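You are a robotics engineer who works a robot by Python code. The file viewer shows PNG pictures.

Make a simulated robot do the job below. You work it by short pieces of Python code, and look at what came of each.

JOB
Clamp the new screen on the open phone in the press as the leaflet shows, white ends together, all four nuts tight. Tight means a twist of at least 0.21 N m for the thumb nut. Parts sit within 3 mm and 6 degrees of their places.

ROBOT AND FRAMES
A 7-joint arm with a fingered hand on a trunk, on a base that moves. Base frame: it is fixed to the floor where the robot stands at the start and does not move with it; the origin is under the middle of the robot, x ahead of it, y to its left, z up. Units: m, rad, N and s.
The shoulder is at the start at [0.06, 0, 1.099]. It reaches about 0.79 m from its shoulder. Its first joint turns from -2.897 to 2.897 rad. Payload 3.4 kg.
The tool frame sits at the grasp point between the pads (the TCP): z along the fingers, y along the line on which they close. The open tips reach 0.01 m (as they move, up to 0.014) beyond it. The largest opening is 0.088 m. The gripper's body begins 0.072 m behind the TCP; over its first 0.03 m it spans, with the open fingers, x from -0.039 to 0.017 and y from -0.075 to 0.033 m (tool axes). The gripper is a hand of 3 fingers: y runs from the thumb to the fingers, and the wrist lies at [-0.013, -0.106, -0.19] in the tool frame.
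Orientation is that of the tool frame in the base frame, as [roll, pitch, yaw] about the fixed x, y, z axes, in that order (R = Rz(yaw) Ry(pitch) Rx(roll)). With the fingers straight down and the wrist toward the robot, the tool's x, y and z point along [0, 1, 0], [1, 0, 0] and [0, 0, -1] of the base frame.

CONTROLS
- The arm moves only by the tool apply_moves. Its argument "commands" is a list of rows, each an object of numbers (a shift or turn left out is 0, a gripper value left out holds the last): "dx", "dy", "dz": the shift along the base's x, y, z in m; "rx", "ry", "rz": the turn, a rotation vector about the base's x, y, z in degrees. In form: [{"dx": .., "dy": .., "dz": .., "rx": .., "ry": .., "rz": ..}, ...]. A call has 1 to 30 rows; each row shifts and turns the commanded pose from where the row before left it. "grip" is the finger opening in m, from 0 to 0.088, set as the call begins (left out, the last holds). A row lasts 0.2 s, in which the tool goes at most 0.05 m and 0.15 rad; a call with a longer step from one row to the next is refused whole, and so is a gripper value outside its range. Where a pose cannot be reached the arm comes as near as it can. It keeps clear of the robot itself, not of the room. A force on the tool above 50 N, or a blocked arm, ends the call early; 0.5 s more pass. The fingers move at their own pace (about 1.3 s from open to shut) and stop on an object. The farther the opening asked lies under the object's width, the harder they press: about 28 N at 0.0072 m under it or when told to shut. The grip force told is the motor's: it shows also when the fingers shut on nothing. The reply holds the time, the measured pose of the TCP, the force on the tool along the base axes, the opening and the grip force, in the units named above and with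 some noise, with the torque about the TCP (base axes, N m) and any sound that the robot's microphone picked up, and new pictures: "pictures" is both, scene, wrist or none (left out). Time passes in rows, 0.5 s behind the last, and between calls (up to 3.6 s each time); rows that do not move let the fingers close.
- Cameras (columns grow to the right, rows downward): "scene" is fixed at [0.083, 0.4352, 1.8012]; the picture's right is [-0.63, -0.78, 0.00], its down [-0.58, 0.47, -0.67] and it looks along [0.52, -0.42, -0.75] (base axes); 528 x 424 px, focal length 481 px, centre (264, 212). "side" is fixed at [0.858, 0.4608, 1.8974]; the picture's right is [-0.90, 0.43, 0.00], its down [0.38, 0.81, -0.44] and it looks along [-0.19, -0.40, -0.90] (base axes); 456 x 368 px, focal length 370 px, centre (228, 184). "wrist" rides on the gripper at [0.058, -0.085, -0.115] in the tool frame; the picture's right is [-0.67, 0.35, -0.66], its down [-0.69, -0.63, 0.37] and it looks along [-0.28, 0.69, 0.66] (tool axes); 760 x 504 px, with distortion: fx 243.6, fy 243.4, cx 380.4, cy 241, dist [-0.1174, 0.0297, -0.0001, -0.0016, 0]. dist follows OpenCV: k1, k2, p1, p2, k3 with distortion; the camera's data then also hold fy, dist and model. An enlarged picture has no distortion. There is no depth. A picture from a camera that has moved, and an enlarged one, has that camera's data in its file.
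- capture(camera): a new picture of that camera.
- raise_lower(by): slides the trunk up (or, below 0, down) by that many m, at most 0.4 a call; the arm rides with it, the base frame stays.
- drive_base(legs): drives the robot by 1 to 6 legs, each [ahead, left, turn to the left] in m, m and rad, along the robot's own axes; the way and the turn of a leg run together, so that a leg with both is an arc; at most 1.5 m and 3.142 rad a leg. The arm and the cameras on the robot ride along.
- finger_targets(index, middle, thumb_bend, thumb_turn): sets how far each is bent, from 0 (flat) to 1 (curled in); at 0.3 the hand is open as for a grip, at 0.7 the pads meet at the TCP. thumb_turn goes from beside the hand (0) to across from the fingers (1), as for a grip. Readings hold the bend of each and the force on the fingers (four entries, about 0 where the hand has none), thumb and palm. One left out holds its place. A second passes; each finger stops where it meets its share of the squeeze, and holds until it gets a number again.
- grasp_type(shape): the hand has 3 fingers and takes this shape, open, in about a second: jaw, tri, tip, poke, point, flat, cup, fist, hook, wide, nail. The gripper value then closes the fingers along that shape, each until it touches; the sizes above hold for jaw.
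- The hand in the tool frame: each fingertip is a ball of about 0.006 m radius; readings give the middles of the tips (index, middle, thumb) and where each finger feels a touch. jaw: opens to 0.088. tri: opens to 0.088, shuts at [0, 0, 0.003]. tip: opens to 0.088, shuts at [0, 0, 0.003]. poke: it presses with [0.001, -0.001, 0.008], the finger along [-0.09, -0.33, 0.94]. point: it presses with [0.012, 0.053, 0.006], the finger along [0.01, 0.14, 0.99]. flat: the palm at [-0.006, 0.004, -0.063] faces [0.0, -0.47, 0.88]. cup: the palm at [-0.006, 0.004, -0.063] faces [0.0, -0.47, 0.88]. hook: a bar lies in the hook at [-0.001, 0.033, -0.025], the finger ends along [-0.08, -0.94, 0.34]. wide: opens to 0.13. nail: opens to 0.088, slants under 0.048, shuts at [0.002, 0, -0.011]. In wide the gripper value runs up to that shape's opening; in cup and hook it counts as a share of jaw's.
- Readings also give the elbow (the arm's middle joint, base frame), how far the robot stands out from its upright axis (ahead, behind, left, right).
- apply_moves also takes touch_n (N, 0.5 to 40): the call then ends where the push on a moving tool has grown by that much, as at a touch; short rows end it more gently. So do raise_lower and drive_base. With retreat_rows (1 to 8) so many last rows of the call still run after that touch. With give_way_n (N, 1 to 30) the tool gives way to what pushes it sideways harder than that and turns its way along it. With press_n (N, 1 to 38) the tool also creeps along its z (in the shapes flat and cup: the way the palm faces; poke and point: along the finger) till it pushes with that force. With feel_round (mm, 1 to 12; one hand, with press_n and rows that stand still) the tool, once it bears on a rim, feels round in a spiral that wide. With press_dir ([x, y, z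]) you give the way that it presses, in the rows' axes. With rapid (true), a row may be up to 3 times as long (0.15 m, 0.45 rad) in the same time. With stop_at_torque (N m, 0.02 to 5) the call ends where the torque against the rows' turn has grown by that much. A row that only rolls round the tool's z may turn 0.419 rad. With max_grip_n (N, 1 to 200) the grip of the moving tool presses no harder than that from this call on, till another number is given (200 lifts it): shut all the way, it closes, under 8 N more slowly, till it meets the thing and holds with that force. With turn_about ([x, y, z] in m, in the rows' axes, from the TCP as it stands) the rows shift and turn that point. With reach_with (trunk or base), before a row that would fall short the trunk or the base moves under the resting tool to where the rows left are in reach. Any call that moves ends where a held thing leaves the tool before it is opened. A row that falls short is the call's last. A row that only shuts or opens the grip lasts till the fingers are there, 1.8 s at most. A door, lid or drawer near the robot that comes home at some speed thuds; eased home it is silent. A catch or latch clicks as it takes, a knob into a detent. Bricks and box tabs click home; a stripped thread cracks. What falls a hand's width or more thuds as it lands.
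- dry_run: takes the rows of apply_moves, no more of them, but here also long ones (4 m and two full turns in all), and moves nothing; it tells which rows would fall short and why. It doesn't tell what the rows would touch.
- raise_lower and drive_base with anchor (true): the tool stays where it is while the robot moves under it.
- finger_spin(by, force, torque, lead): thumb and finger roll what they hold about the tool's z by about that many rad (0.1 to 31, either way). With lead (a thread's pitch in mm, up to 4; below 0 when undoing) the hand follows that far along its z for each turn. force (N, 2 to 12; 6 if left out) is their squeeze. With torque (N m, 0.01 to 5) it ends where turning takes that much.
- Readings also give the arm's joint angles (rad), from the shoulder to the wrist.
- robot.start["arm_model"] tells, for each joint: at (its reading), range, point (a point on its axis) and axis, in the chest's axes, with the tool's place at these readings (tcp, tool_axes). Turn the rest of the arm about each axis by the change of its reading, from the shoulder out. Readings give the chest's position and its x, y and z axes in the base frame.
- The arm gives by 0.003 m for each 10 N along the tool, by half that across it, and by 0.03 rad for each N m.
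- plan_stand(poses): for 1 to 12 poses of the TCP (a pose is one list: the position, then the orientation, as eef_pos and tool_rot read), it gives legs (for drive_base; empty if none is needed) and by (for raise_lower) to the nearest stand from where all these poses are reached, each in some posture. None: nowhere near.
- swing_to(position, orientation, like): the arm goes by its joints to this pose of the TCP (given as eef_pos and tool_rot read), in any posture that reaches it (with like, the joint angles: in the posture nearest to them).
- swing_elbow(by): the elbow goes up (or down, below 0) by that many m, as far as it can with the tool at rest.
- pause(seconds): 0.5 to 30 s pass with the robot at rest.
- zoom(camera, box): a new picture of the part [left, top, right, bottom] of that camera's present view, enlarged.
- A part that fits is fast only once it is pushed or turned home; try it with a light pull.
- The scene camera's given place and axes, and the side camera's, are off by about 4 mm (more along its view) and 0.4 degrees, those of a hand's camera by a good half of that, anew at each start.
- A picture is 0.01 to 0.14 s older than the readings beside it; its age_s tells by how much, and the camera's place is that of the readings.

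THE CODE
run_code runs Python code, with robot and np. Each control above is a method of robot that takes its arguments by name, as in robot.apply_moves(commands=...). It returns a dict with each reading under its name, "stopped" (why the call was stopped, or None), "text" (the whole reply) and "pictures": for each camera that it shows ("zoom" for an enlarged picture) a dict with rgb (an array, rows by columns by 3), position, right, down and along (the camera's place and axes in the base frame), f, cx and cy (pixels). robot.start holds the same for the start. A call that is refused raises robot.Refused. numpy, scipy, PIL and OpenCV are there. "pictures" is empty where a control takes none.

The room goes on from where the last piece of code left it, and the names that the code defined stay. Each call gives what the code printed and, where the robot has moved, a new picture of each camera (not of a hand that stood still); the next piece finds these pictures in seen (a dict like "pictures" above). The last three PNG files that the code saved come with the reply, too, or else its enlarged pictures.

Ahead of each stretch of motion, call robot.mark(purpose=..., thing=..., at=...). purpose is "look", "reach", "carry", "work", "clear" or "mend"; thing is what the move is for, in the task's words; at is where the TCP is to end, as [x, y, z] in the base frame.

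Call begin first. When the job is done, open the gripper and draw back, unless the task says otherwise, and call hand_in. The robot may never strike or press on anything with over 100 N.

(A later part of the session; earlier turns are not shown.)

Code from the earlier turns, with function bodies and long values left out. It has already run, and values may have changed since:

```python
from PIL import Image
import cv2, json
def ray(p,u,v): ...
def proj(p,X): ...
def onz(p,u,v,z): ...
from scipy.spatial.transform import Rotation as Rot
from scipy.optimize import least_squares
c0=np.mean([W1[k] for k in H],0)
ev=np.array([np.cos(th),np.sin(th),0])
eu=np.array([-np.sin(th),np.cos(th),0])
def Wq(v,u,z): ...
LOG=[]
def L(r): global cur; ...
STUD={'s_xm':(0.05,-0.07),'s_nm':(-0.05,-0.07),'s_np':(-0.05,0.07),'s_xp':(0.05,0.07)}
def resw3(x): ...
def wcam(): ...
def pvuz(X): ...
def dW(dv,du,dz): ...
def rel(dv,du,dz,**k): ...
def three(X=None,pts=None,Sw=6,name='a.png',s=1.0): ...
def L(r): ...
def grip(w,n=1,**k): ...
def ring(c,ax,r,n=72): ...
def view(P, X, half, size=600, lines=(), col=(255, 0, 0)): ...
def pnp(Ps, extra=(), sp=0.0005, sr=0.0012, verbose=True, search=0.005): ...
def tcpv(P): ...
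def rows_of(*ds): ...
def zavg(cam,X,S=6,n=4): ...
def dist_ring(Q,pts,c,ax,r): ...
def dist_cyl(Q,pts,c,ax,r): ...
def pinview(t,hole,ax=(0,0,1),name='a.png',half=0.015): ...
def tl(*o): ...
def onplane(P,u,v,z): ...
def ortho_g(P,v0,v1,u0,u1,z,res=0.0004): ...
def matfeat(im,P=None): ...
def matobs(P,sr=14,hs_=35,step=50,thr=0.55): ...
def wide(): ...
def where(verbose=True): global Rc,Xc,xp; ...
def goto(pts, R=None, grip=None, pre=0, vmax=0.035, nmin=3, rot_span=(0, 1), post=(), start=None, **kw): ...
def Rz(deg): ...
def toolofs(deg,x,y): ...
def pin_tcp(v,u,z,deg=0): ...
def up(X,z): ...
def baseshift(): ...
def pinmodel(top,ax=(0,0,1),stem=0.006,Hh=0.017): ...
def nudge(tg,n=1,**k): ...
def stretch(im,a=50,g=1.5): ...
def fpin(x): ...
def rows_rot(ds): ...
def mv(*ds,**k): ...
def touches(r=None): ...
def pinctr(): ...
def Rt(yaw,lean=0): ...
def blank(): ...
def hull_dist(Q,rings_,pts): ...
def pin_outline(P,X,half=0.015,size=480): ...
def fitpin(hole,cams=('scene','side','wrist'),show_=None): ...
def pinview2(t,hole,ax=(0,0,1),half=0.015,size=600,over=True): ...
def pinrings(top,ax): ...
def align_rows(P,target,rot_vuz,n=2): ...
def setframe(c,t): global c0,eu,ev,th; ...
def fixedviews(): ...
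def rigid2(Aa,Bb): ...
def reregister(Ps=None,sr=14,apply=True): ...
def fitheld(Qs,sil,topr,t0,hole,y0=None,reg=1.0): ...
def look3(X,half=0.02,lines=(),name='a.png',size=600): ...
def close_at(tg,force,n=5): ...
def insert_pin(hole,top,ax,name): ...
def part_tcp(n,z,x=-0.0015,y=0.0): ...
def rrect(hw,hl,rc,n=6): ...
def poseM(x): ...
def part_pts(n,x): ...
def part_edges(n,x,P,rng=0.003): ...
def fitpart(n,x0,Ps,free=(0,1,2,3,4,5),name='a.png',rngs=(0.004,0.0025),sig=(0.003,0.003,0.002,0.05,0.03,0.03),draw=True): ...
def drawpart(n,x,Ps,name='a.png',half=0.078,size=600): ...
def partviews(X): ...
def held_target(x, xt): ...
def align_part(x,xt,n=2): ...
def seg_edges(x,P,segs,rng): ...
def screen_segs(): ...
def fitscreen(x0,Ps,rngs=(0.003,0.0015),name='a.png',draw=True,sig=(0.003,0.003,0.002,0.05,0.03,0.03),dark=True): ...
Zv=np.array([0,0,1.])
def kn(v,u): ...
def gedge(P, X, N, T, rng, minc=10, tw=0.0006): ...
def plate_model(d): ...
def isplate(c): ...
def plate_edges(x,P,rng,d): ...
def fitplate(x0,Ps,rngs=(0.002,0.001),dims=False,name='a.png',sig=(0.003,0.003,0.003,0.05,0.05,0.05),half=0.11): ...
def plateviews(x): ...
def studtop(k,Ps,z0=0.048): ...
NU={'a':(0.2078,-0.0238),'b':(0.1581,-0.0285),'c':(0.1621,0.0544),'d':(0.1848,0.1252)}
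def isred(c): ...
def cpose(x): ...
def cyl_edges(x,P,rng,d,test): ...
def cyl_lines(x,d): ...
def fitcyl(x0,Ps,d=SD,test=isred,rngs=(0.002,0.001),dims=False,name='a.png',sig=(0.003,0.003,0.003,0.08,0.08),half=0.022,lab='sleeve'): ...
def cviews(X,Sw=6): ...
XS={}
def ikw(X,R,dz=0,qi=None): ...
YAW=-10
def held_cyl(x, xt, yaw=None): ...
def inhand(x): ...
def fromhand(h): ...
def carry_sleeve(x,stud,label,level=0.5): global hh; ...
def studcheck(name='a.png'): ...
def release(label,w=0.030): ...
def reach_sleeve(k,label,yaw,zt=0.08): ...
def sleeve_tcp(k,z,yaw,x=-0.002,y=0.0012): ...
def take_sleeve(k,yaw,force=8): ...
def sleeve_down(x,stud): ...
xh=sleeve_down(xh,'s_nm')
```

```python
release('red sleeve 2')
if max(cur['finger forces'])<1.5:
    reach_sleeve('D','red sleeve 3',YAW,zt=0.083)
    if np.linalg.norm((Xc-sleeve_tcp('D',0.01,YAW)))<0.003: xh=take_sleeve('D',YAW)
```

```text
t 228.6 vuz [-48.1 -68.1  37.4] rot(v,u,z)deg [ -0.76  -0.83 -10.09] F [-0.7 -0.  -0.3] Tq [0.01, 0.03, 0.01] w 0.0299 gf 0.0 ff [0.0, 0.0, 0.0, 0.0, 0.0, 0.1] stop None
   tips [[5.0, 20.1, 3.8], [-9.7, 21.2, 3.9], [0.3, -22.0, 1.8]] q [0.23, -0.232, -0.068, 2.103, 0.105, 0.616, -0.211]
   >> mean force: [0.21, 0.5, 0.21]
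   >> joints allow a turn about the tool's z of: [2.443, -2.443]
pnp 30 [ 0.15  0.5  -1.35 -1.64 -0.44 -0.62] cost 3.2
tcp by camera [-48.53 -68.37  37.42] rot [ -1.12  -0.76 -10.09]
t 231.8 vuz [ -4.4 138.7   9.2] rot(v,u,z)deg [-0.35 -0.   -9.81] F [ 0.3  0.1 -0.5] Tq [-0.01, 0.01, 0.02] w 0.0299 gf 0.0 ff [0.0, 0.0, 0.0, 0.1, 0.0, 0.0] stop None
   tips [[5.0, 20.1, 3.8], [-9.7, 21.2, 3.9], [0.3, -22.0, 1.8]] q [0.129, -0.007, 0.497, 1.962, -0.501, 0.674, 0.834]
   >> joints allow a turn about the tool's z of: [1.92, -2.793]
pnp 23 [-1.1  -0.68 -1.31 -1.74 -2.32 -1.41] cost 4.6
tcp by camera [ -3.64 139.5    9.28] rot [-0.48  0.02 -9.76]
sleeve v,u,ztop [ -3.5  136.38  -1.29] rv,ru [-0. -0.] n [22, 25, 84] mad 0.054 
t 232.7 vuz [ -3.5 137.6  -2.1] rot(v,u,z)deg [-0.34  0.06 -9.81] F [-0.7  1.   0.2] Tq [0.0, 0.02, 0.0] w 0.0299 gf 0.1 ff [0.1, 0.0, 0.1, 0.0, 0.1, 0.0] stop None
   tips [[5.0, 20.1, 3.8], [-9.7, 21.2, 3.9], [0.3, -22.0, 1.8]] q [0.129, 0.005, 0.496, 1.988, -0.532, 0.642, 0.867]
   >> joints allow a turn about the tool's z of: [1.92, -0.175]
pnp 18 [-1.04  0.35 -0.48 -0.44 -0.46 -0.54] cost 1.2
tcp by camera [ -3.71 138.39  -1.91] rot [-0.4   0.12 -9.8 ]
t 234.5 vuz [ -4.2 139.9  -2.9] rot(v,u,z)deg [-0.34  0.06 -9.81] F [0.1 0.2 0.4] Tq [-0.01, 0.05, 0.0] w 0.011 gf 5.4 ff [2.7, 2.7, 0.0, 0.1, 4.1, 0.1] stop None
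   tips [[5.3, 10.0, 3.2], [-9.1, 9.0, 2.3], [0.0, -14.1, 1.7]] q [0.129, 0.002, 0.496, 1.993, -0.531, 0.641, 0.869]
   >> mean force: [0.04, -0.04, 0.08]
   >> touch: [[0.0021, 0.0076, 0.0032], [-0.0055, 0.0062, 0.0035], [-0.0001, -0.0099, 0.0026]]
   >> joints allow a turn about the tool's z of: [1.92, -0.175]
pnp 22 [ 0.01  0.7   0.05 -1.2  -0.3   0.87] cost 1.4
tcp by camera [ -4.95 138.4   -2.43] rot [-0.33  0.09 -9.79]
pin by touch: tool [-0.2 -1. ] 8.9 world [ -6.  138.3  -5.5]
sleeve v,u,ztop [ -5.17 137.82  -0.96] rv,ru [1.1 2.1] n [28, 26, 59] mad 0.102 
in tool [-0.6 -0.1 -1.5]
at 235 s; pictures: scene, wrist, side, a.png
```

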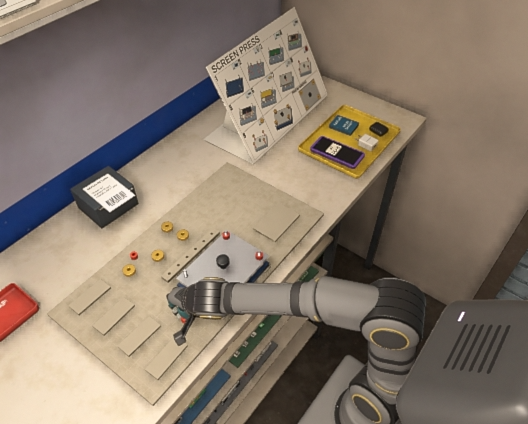

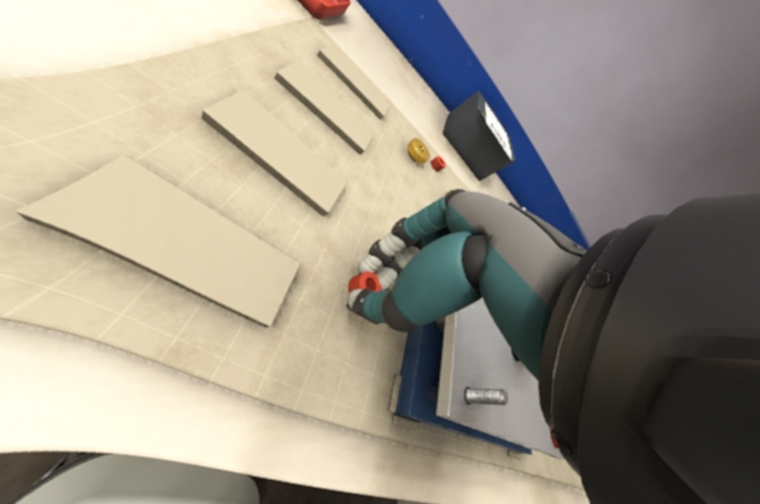

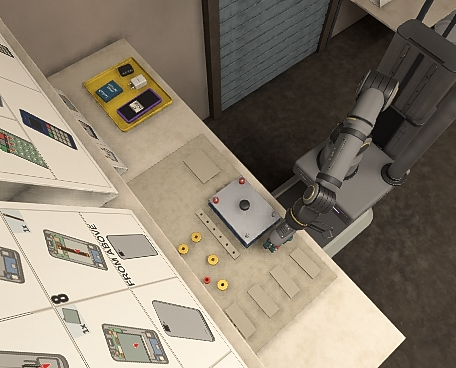

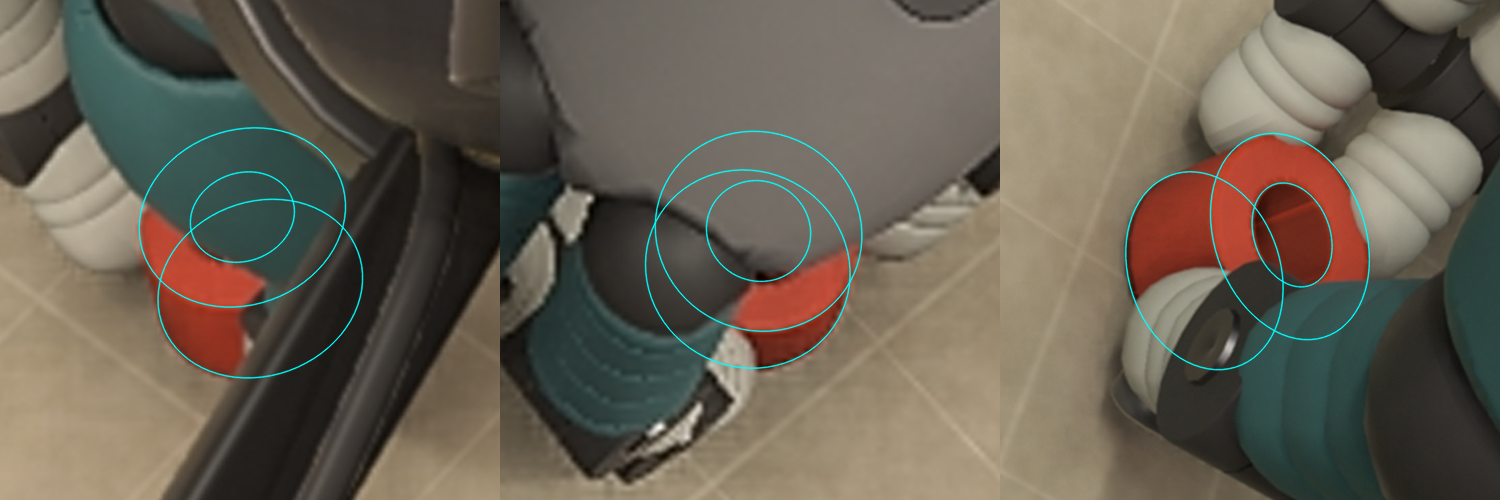

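```python
xh=carry_sleeve(xh,'s_np','red sleeve 3')
```

```text
t 236.7 vuz [-49.   70.7  62.2] rot(v,u,z)deg [-0.68 -1.24 -9.97] F [ 0.3  0.  -0.3] Tq [-0.01, 0.0, 0.05] w 0.0122 gf 6.0 ff [3.4, 2.8, 0.0, 0.0, 4.3, 0.1] stop None
   tips [[4.9, 10.2, 4.2], [-9.1, 9.0, 2.3], [0.6, -13.7, 2.6]] q [0.148, -0.312, 0.284, 2.086, -0.168, 0.724, 0.393]
   >> touch: [[0.0016, 0.0078, 0.0025], [-0.006, 0.0072, 0.0031], [0.0002, -0.0089, 0.0018]]
   >> joints allow a turn about the tool's z of: [1.92, -2.618]
pnp 45 [-0.01  0.97 -0.03 -1.13 -0.59  0.25] cost 3.1
tcp by camera [-49.94  70.33  62.05] rot [-0.87 -1.26 -9.83]
pin by touch: tool [-1.6 -0.3] 8.7 world [-50.5  68.8  59.6]
sleeve v,u,ztop [-50.14  69.51  63.44] rv,ru [-2.7  1.5] n [45, 39, 58] mad 0.096
at 237 s; pictures: scene, wrist, side, a.png
```

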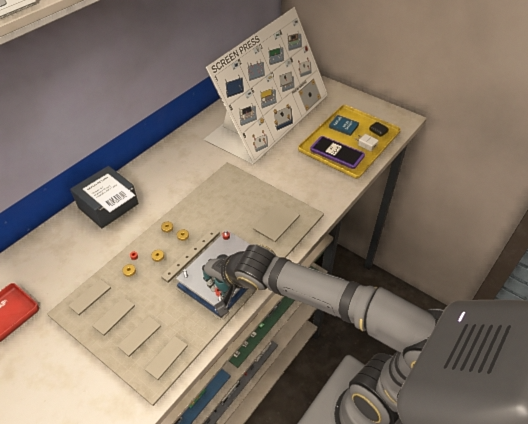

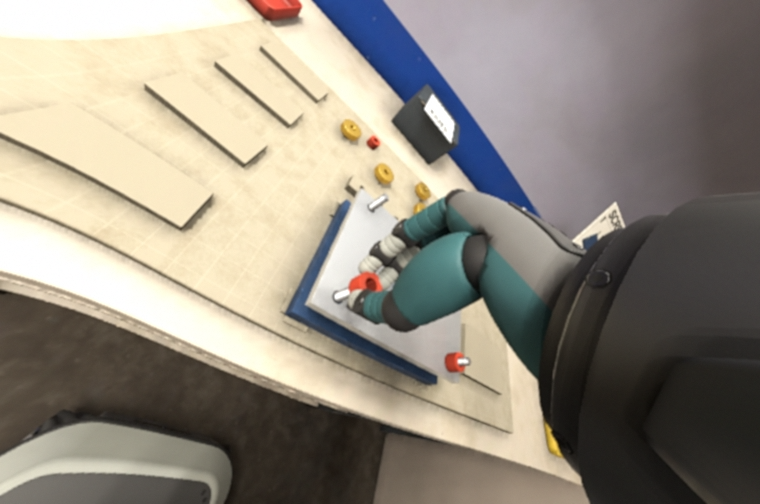

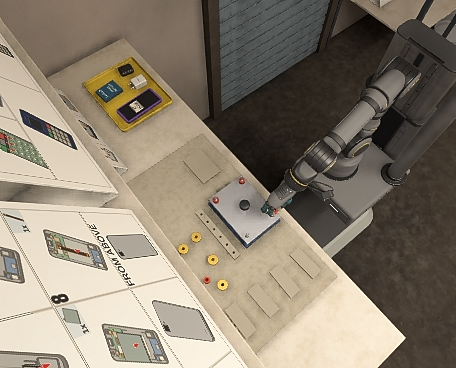

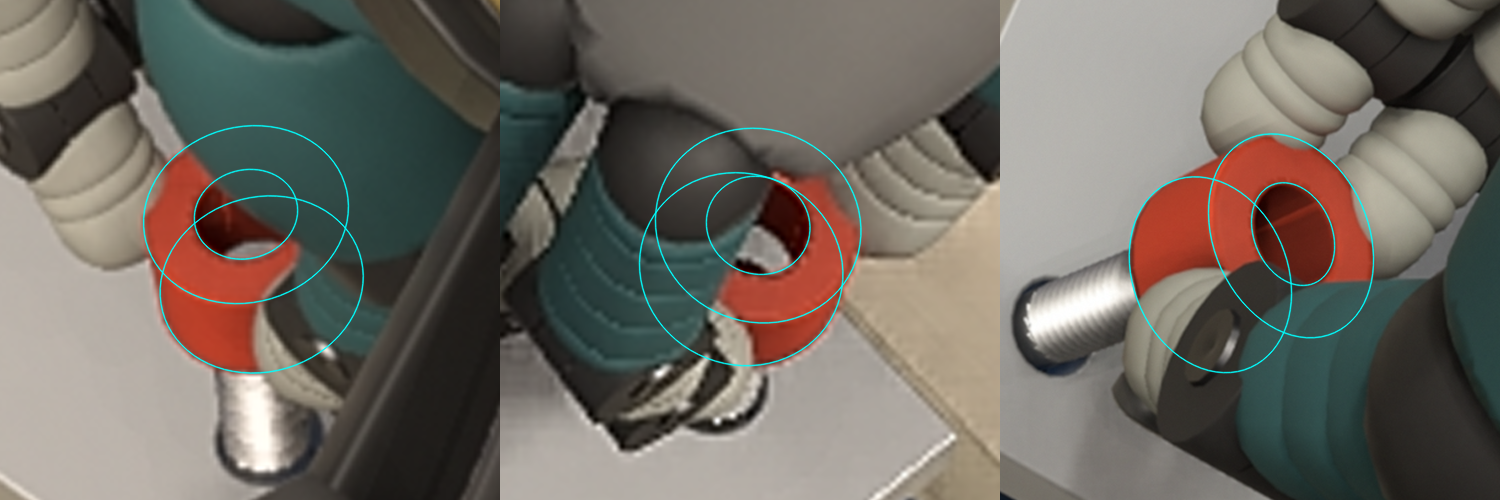

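```python
xh=sleeve_down(xh,'s_np')
```

```text
correction [0.37 0.91] to go 24.2
t 239.4 vuz [-49.4  71.4  38.4] rot(v,u,z)deg [-0.68 -1.24 -9.97] F [-0.3  1.   0.2] Tq [0.04, -0.03, 0.01] w 0.0129 gf 6.3 ff [2.9, 2.4, 0.0, 0.0, 3.8, 0.1] stop None
   tips [[4.5, 9.5, 2.9], [-9.1, 9.0, 2.3], [-1.6, -13.6, 2.2]] q [0.157, -0.298, 0.302, 2.15, -0.192, 0.648, 0.429]
   >> touch: [[0.0019, 0.0072, 0.0032], [-0.0066, 0.0061, 0.0028], [-0.0014, -0.0091, 0.0017]]
   >> joints allow a turn about the tool's z of: [2.269, -2.793]
pnp 42 [-1.15 -0.26  0.67 -2.45 -1.96  0.42] cost 5.4
tcp by camera [-49.85  70.89  37.69] rot [-0.92 -1.24 -9.83]
sleeve v,u,ztop [-50.39  69.7   38.92] rv,ru [-0.2  1.3] n [43, 35, 43] mad 0.148
at 239 s; pictures: scene, wrist, side, a.png
```

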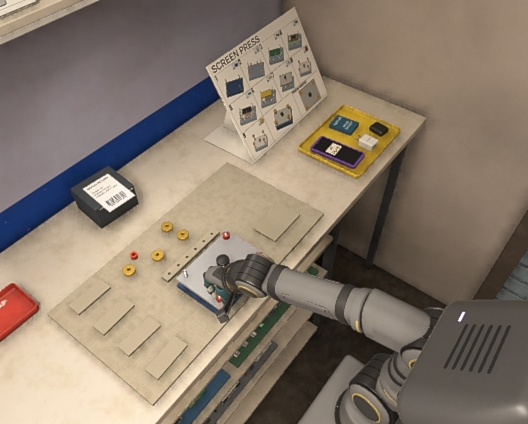

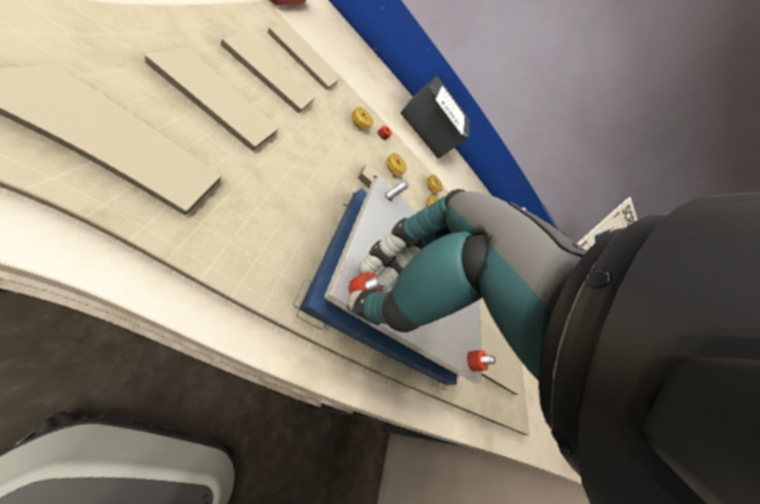

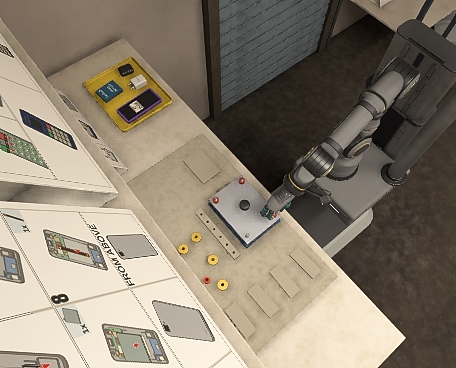

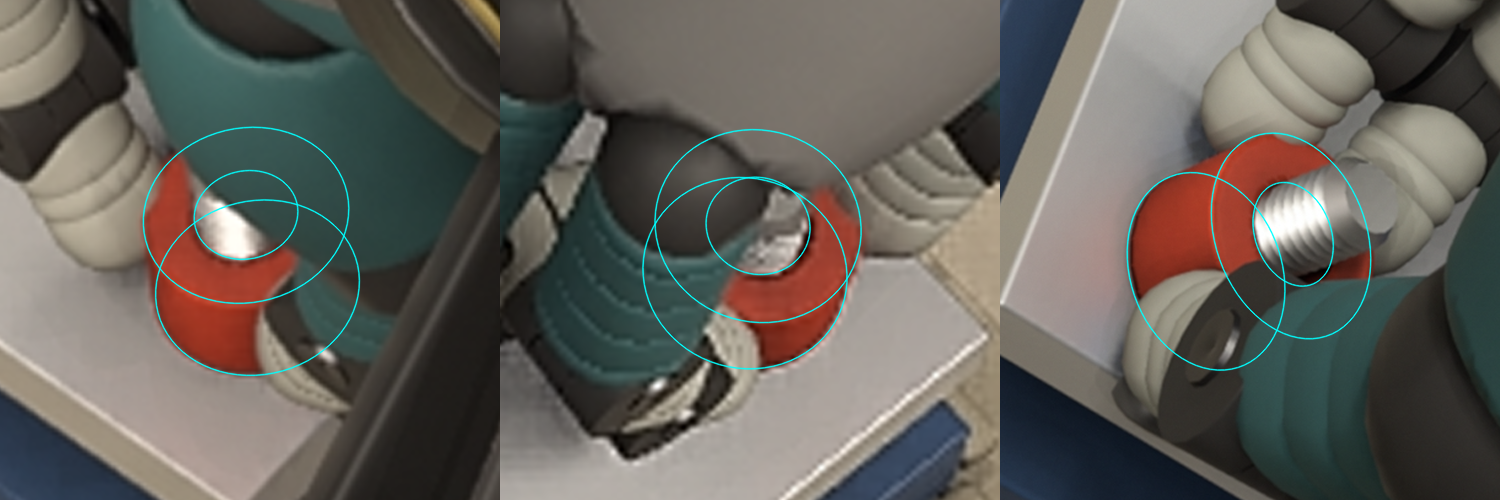

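```python
release('red sleeve 3')
if max(cur['finger forces'])<1.5:
    reach_sleeve('C','red sleeve 4',-6,zt=0.083)
    if np.linalg.norm((Xc-sleeve_tcp('C',0.01,-6)))<0.003: xh=take_sleeve('C',-6)
```

```text
t 241.1 vuz [-49.3  71.2  38.6] rot(v,u,z)deg [-0.68 -1.24 -9.97] F [-0.3  0.1 -0.8] Tq [0.0, -0.01, -0.01] w 0.0302 gf 0.1 ff [0.0, 0.0, 0.0, 0.0, 0.0, 0.0] stop None
   tips [[5.9, 20.7, 3.3], [-10.1, 21.4, 2.2], [-0.1, -22.0, 1.9]] q [0.157, -0.295, 0.302, 2.145, -0.192, 0.649, 0.429]
   >> mean force: [0.16, -0.11, 0.12]
   >> joints allow a turn about the tool's z of: [2.094, -2.793]
pnp 43 [-0.3   0.19 -0.51 -2.07 -1.27 -2.1 ] cost 4.2
tcp by camera [-48.99  71.05  38.47] rot [-0.9  -1.23 -9.85]
t 244.8 vuz [208.9  90.5   8.2] rot(v,u,z)deg [ 0.12  0.03 -5.97] F [-0.7 -0.2 -0.3] Tq [-0.01, -0.05, -0.02] w 0.0304 gf 0.1 ff [0.0, 0.1, 0.1, 0.0, 0.0, 0.0] stop None
   tips [[5.9, 20.7, 3.3], [-10.1, 21.4, 2.2], [-0.1, -22.0, 1.9]] q [-0.005, 0.846, 0.283, 0.763, -0.422, 0.939, 0.36]
   >> joints allow a turn about the tool's z of: [0.349, -0.524]
pnp 40 [ 0.67  0.1  -0.92 -2.47 -1.85 -0.62] cost 3.1
tcp by camera [209.33  89.41   9.18] rot [-0.15  0.02 -5.91]
sleeve v,u,ztop [209.51  87.62  -1.79] rv,ru [-0. -0.] n [52, 47, 85] mad 0.084 
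t 245.8 vuz [206.8  90.1  -2. ] rot(v,u,z)deg [ 0.12  0.03 -5.97] F [-0.1  0.1  0.4] Tq [0.03, 0.01, 0.0] w 0.0304 gf 0.0 ff [0.0, 0.0, 0.0, 0.0, 0.0, 0.0] stop None
   tips [[5.9, 20.7, 3.3], [-10.1, 21.4, 2.2], [-0.1, -22.0, 1.9]] q [-0.003, 0.836, 0.276, 0.817, -0.426, 0.897, 0.375]
   >> joints allow a turn about the tool's z of: [0.524, -0.698]
pnp 39 [-0.15 -0.19 -0.24 -1.74 -2.02  0.9 ] cost 2.6
tcp by camera [208.28  89.61  -1.95] rot [-0.15  0.04 -5.95]
t 248.0 vuz [208.7  89.8  -4.4] rot(v,u,z)deg [ 0.12  0.09 -5.97] F [-0.1  0.2  0.1] Tq [-0.01, 0.03, -0.02] w 0.0109 gf 6.7 ff [2.2, 3.9, 0.0, 0.1, 5.8, 0.0] stop None
   tips [[4.7, 8.7, 2.8], [-9.0, 11.0, 3.4], [1.4, -13.6, 2.1]] q [-0.003, 0.841, 0.276, 0.812, -0.426, 0.895, 0.375]
   >> mean force: [0.02, -0.15, 0.3]
   >> touch: [[0.0036, 0.0055, 0.0029], [-0.008, 0.0071, 0.0027], [-0.0009, -0.0085, 0.0027]]
   >> joints allow a turn about the tool's z of: [0.524, -0.698]
pnp 39 [ 0.1   0.23 -0.26 -1.11 -1.38  1.29] cost 2.6
tcp by camera [208.86  89.61  -3.56] rot [-0.16  0.04 -5.93]
pin by touch: tool [-3.1 -0.1] 8.7 world [208.5  86.5  -6.3]
sleeve v,u,ztop [208.22  85.78  -1.58] rv,ru [2.4 0.5] n [7, 13, 48] mad 0.062 
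in tool [-3.9 -0.2 -2. ]
at 248 s; pictures: scene, wrist, side, a.png
```

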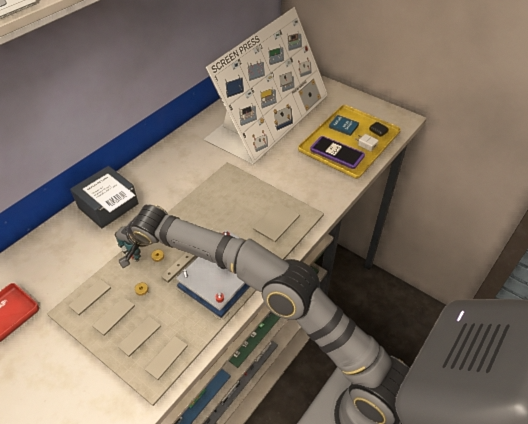

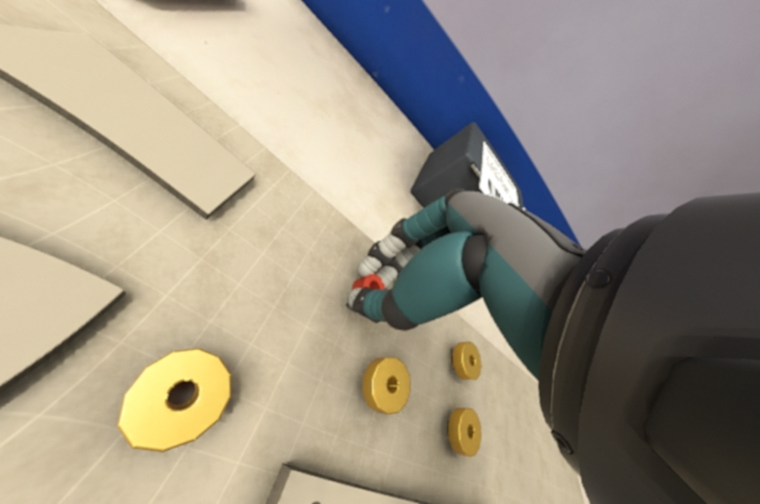

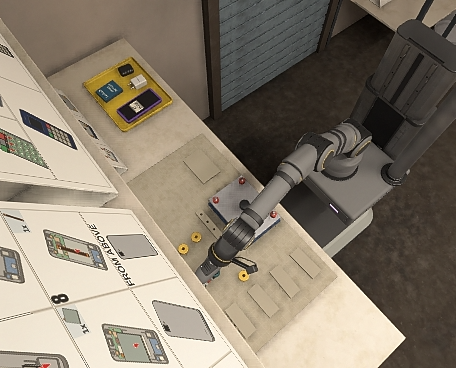

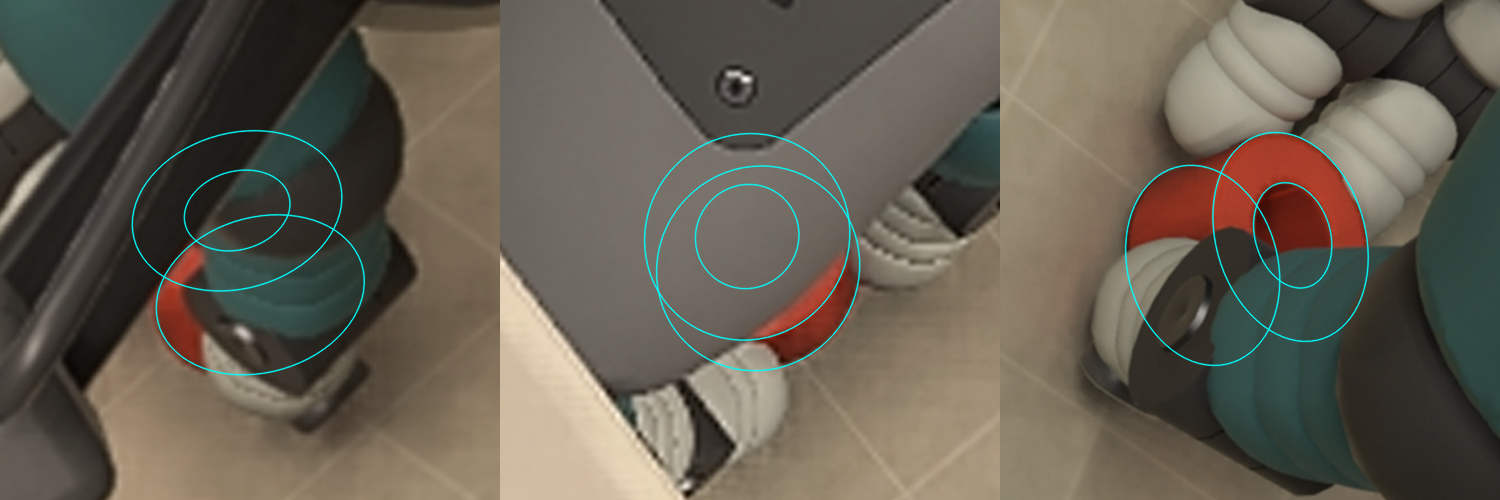

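```python
for e in LOG[-5:]:
    print({k:v for k,v in e.items() if k in ('time_s','wrist_force','stopped','sound','finger forces')}, [k for k in e if k not in LOG[-1]])
X=Wq(0.16,0.09,-0.005)
Pa,Pb=zavg('scene',X,4,3),zavg('side',X,4,3)
old=[ring(Wq(*NU[k],0.0),Zv,0.015) for k in NU]
Image.fromarray(np.hstack([view(P,X,0.11,800,old)[0] for P in (Pa,Pb)])).save('a.png')
print(LOG[-1].keys())
```

```text
{'stopped': None, 'time_s': 239.4, 'wrist_force': [-0.5, 0.9, 0.2], 'finger forces': [2.9, 2.4, 0.0, 0.0, 3.8, 0.1]} []
{'stopped': None, 'time_s': 241.1, 'wrist_force': [-0.3, 0.0, -0.8], 'finger forces': [0.0, 0.0, 0.0, 0.0, 0.0, 0.0]} []
{'stopped': None, 'time_s': 244.8, 'wrist_force': [-0.6, -0.4, -0.3], 'finger forces': [0.0, 0.1, 0.1, 0.0, 0.0, 0.0]} []
{'stopped': None, 'time_s': 245.8, 'wrist_force': [-0.1, 0.1, 0.4], 'finger forces': [0.0, 0.0, 0.0, 0.0, 0.0, 0.0]} []
{'stopped': None, 'time_s': 248.0, 'wrist_force': [-0.2, 0.2, 0.1], 'finger forces': [2.2, 3.9, 0.0, 0.1, 5.8, 0.0]} []
dict_keys(['stopped', 'text', 'time_s', 'eef_pos', 'tool_rot', 'wrist_force', 'mean force', 'wrist_torque', 'grip_width', 'grasp_force', 'shape', 'bend', 'finger forces', 'fingertips', 'touch', 'joint angles', 'elbow', "joints allow a turn about the tool's z of", 'trunk travel left (down, up)', 'robot x, y, heading', 'stands out', 'chest position', 'chest axes', 'wc'])
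at 248 s; pictures: a.png
```

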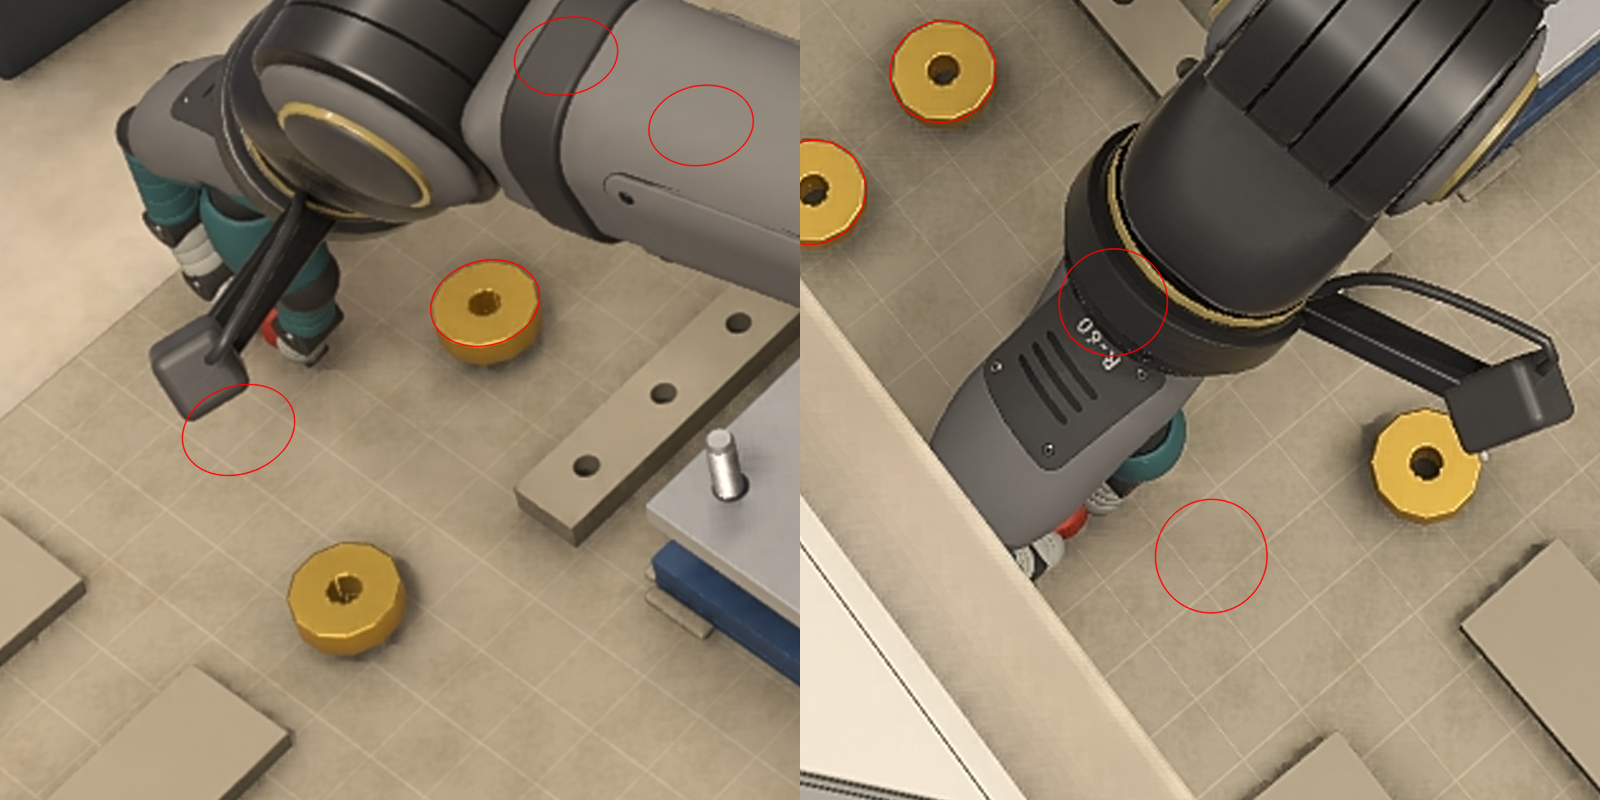

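```python
xh=carry_sleeve(xh,'s_xp','red sleeve 4')
```

```text
t 250.7 vuz [48.8 74.2 61.9] rot(v,u,z)deg [-1.15 -0.09 -5.91] F [ 0.8 -0.7  0. ] Tq [-0.01, -0.02, -0.03] w 0.0083 gf 7.8 ff [2.7, 6.7, 0.0, 0.0, 8.1, 0.1] stop None
   tips [[4.7, 8.7, 2.8], [-8.2, 10.3, 2.4], [0.8, -11.8, 3.1]] q [0.141, 0.089, 0.298, 1.689, -0.267, 0.752, 0.367]
   >> touch: [[0.0024, 0.005, 0.0032], [-0.0076, 0.007, 0.0028], [-0.0016, -0.0085, 0.0029]]
   >> joints allow a turn about the tool's z of: [1.745, -1.92]
pnp 59 [-1.05 -0.43 -0.75 -1.33 -2.87  0.24] cost 9.8
tcp by camera [49.08 74.1  62.07] rot [-1.24 -0.17 -5.93]
pin by touch: tool [-3.9 -0.5] 8.3 world [48.2 70.2 59.2]
sleeve v,u,ztop [48.35 69.85 64.31] rv,ru [0.4 0.5] n [24, 15, 40] mad 0.087
at 251 s; pictures: scene, wrist, side, a.png
```

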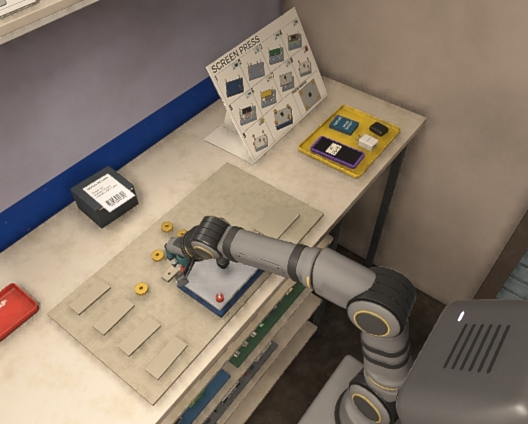

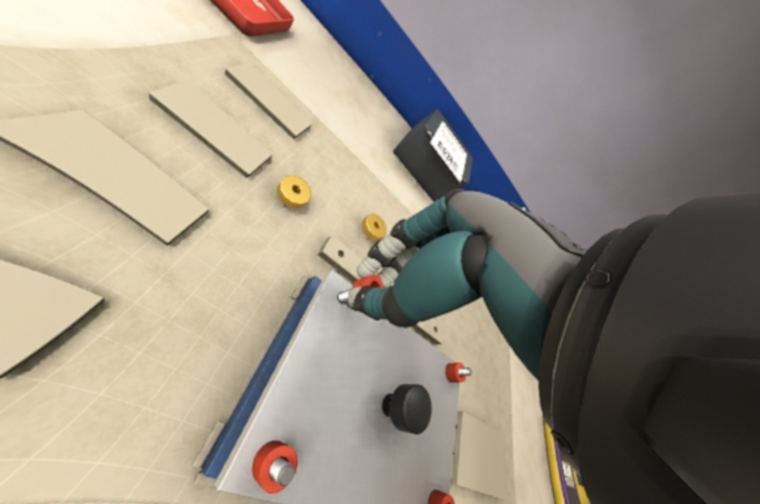

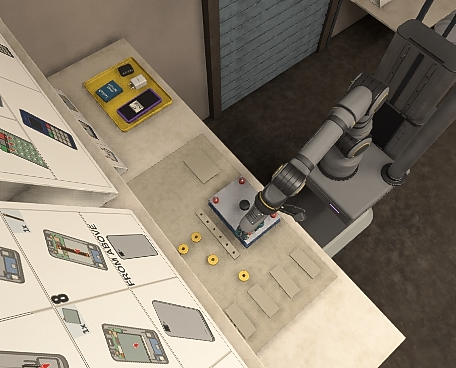

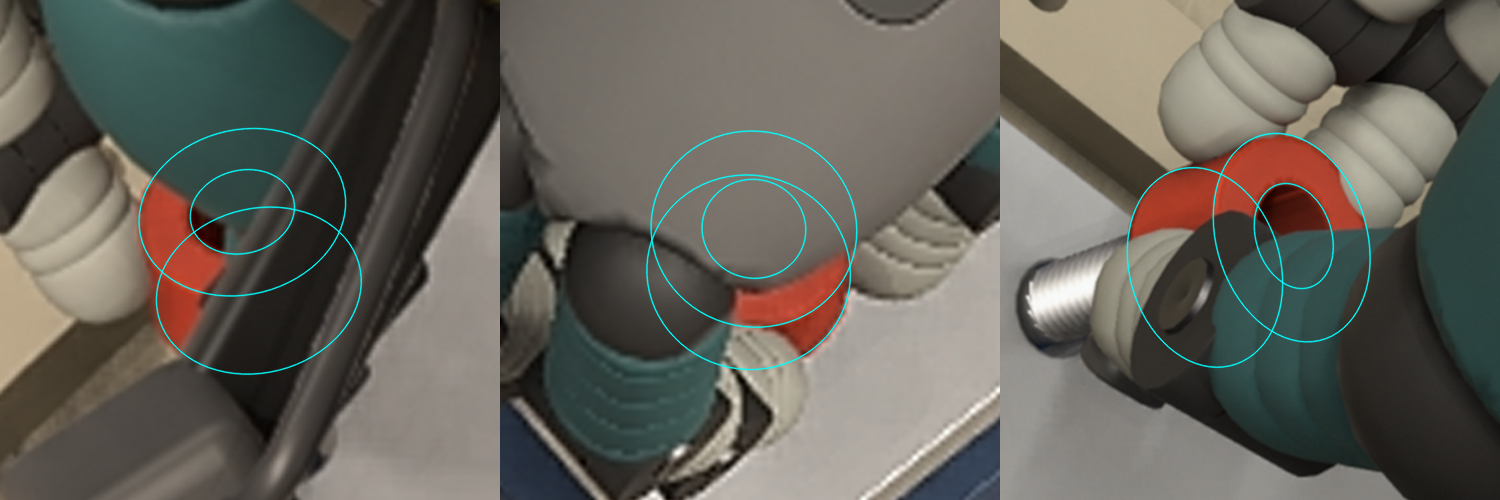

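```python
x_=xh.copy();x_[2]-=0.0006
xh=sleeve_down(x_,'s_xp')
```

```text
correction [1.74 0.09] to go 24.5
t 253.2 vuz [51.6 74.6 37.6] rot(v,u,z)deg [-1.15 -0.09 -5.91] F [-0.3  0.6  0.4] Tq [0.03, 0.02, 0.05] w 0.0104 gf 8.3 ff [1.7, 6.7, 0.0, 0.0, 7.9, 0.0] stop None
   tips [[6.2, 7.4, 2.0], [-8.2, 10.3, 2.4], [-0.4, -12.3, 1.4]] q [0.133, 0.112, 0.293, 1.738, -0.3, 0.684, 0.403]
   >> touch: [[0.0021, 0.0045, 0.0029], [-0.0081, 0.0071, 0.0028], [0.0003, -0.0079, 0.0021]]
   >> joints allow a turn about the tool's z of: [1.745, -2.094]
pnp 47 [-0.1  -0.13  0.14 -1.67 -2.18 -0.97] cost 5.9
tcp by camera [51.76 74.63 38.1 ] rot [-1.24 -0.14 -5.94]
sleeve v,u,ztop [51.02 70.33 40.71] rv,ru [1.1 2. ] n [25, 12, 34] mad 0.097
at 253 s; pictures: scene, wrist, side, a.png
```

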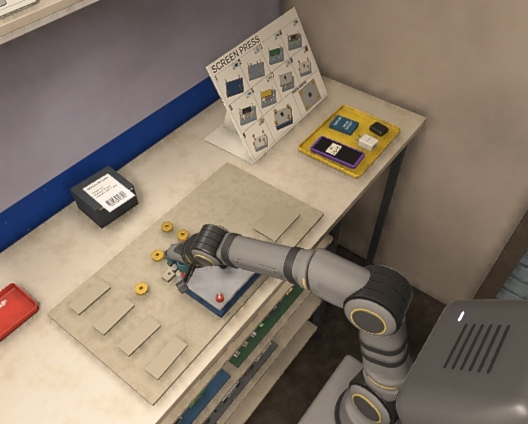

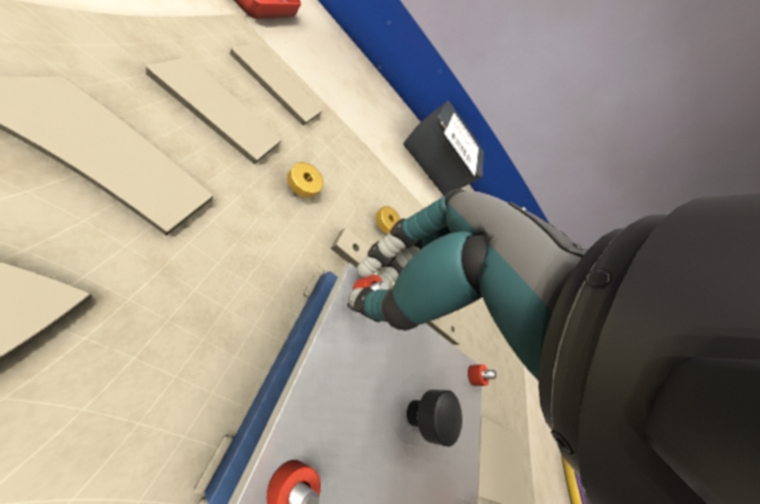

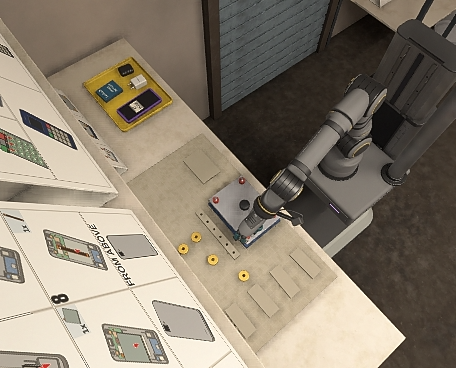

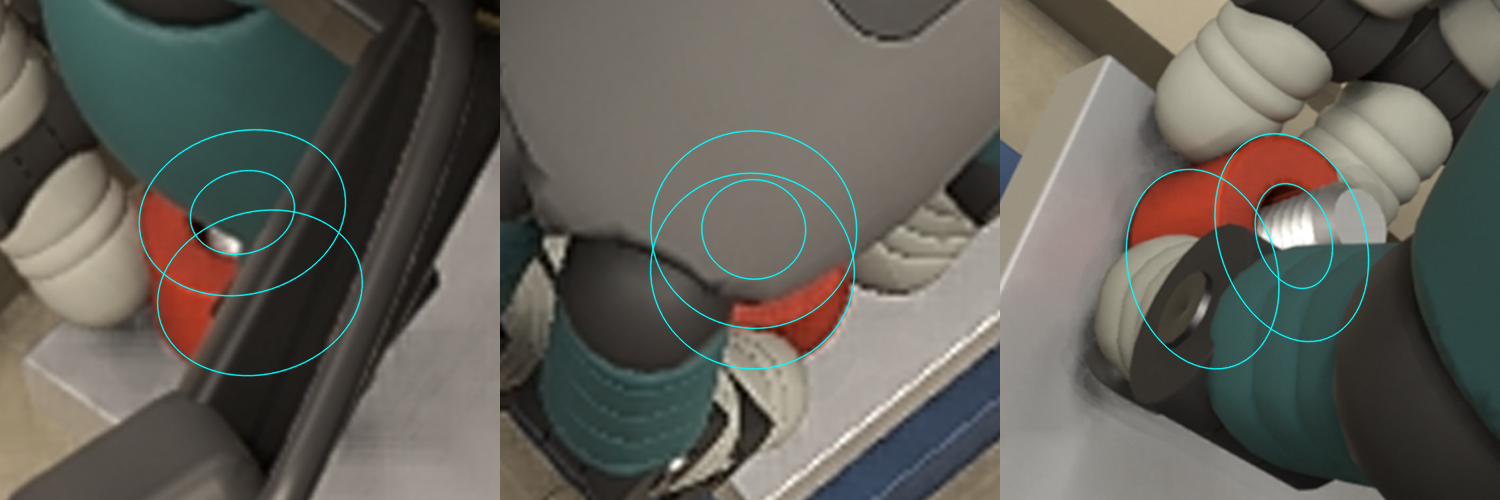

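```python
release('red sleeve 4')
ps=[robot.zoom(camera='scene',box=[222,62,332,166])['pictures']['zoom']['rgb'] for i in range(4)]
Image.fromarray(cv2.resize(np.mean(ps,0).astype(np.uint8),None,fx=2.4,fy=2.4,interpolation=cv2.INTER_CUBIC)).save('b.png')
ND=dict(A=0.0145,r=0.0046,h=0.009)
def isgold(c): return c[0]>70 and c[2]<0.52*c[0] and 0.55*c[0]<c[1]<0.95*c[0]
def npose(x):
    B=np.c_[ev,eu,[0,0,1.]];return Wq(*x[:3]),B@Rot.from_rotvec([x[3],x[4],0]).as_matrix()@Rot.from_rotvec([0,0,x[5]]).as_matrix()
def nut_edges(x,P,rng,d):
    o,R=npose(x);out=[];cam=R.T@(P['position']-o);m=[]
    for a in np.arange(12)*np.pi/6:
        n=np.array([np.cos(a),np.sin(a),0]);t=np.array([-n[1],n[0],0]);face=(cam-d['A']*n)@n/np.linalg.norm(cam)
        for s in (-0.0027,-0.0009,0.0009,0.0027):
            if face<0.02: m.append(('R',d['A']*n+s*t,n,t))
            elif face>0.12: m.append(('b',d['A']*n+s*t-[0,0,d['h']],n,t));m.append(('t',(d['A']-0.0002)*n+s*t,n,t))
    for a in np.arange(0,2*np.pi,np.pi/10):
        n=np.array([np.cos(a),np.sin(a),0]);m.append(('r',d['r']*n,-n,np.array([-n[1],n[0],0])))
    for kind,loc,n,t in m:
        e=gedge(P,o+R@loc,R@n,R@t,min(rng,0.0015) if kind in 'rt' else rng,tw=0.0004)
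        if e is None or not isgold(e[1]): continue
        if kind in 'Rb' and isgold(e[2]): continue
        out.append((P,kind,loc,n,t,ray(P,*proj(P,o+R@(loc+n*e[0]))),e[0]))
    return out
def nut_lines(x,d=ND):
    o,R=npose(x);a=(np.arange(13)+0.5)*np.pi/6;p=np.c_[np.cos(a),np.sin(a),0*a]*d['A']/np.cos(np.pi/12)
    return [o+p@R.T,o+(p-[0,0,d['h']])@R.T,ring(o,R[:,2],d['r'])]
def fitnut(x0,Ps,rngs=(0.002,0.0012,0.001),dims=False,name='a.png',sig=(0.003,0.003,0.003,0.08,0.08,0.3),half=0.028,lab='nut',scan=True):
    d=ND;sig=np.array(sig);best=None
    for ph in ((0,10,20) if scan else (0,)):
        x=np.array(x0,float);x[5]+=np.radians(ph);xs_=x.copy()
        for rng in rngs:
            E=sum([nut_edges(x,P,rng,d) for P in Ps],[])
            if len(E)<5: break
            loc=np.array([e[2] for e in E]);nn=np.array([e[3] for e in E]);tt=np.array([e[4] for e in E]);ro=np.array([e[5][0] for e in E]);rd=np.array([e[5][1] for e in E]);kd=np.array([e[1] for e in E])
            w=np.where((kd=='r')|(kd=='t'),0.0004,0.00015)
            def f(y):
                o,R=npose(y[:6]*sig+xs_);l=loc
                if dims: l=loc+nn*0.001*np.where(kd=='r',y[7],y[6])[:,None]-np.outer(kd=='b',[0,0,0.001*y[8]])
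                m=np.cross(rd,tt@R.T);m/=np.linalg.norm(m,axis=1)[:,None]
                return np.r_[((o+l@R.T-ro)*m).sum(1)/w,y*0.5]
            s=least_squares(f,np.r_[(x-xs_)/sig,[0,0,0]*dims],loss='cauchy');x=s.x[:6]*sig+xs_
        else:
            sc=s.cost/len(E)
            if best is None or sc<best[0]: best=(sc,x,s,E)
    sc,x,s,E=best;x[5]=(x[5]+np.pi/12)%(np.pi/6)-np.pi/12
    if dims: d['A']+=s.x[6]*0.001;d['r']-=s.x[7]*0.001;d['h']+=s.x[8]*0.001
    print(lab,'v,u,ztop',np.round(x[:3]*1000,2),'rv,ru,phi',np.round(np.degrees(x[3:]),1),'n',[sum(e[0] is P for e in E) for P in Ps],'cost',round(sc,2),{k:round(v*1000,2) for k,v in d.items()} if dims else '')
    fitnut.im=np.hstack([view(P,Wq(*x[:3])-[0,0,0.005],half,500,nut_lines(x),col=(0,0,255))[0] for P in Ps[:3]])
    if name: Image.fromarray(fitnut.im).save(name)
    return x
Pb=zavg('side',Wq(0.125,0.14,0),4,2)
Q=view(Pb,Wq(0.16,0.09,-0.005),0.11,800)[1]
print(pvuz(onz(Q,1426-800,463,c0[2])))
```

```text
t 254.9 vuz [51.6 74.6 37.6] rot(v,u,z)deg [-1.15 -0.09 -5.91] F [ 0.4 -1.  -0.1] Tq [-0.01, -0.01, -0.02] w 0.0294 gf 0.0 ff [0.0, 0.0, 0.0, 0.0, 0.0, 0.0] stop None
   tips [[5.2, 20.7, 4.5], [-9.7, 20.6, 4.6], [0.3, -21.9, 2.5]] q [0.133, 0.112, 0.293, 1.738, -0.3, 0.684, 0.403]
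   >> mean force: [-0.04, 0.09, 0.03]
   >> joints allow a turn about the tool's z of: [1.745, -2.094]
pnp 48 [-0.1  -0.03 -0.   -1.9  -1.89 -0.95] cost 8.7
tcp by camera [51.75 74.71 37.94] rot [-1.25 -0.12 -5.93]
[ 0.1241  0.1433 -0.    ]
at 255 s; pictures: scene, wrist, side, b.png
```

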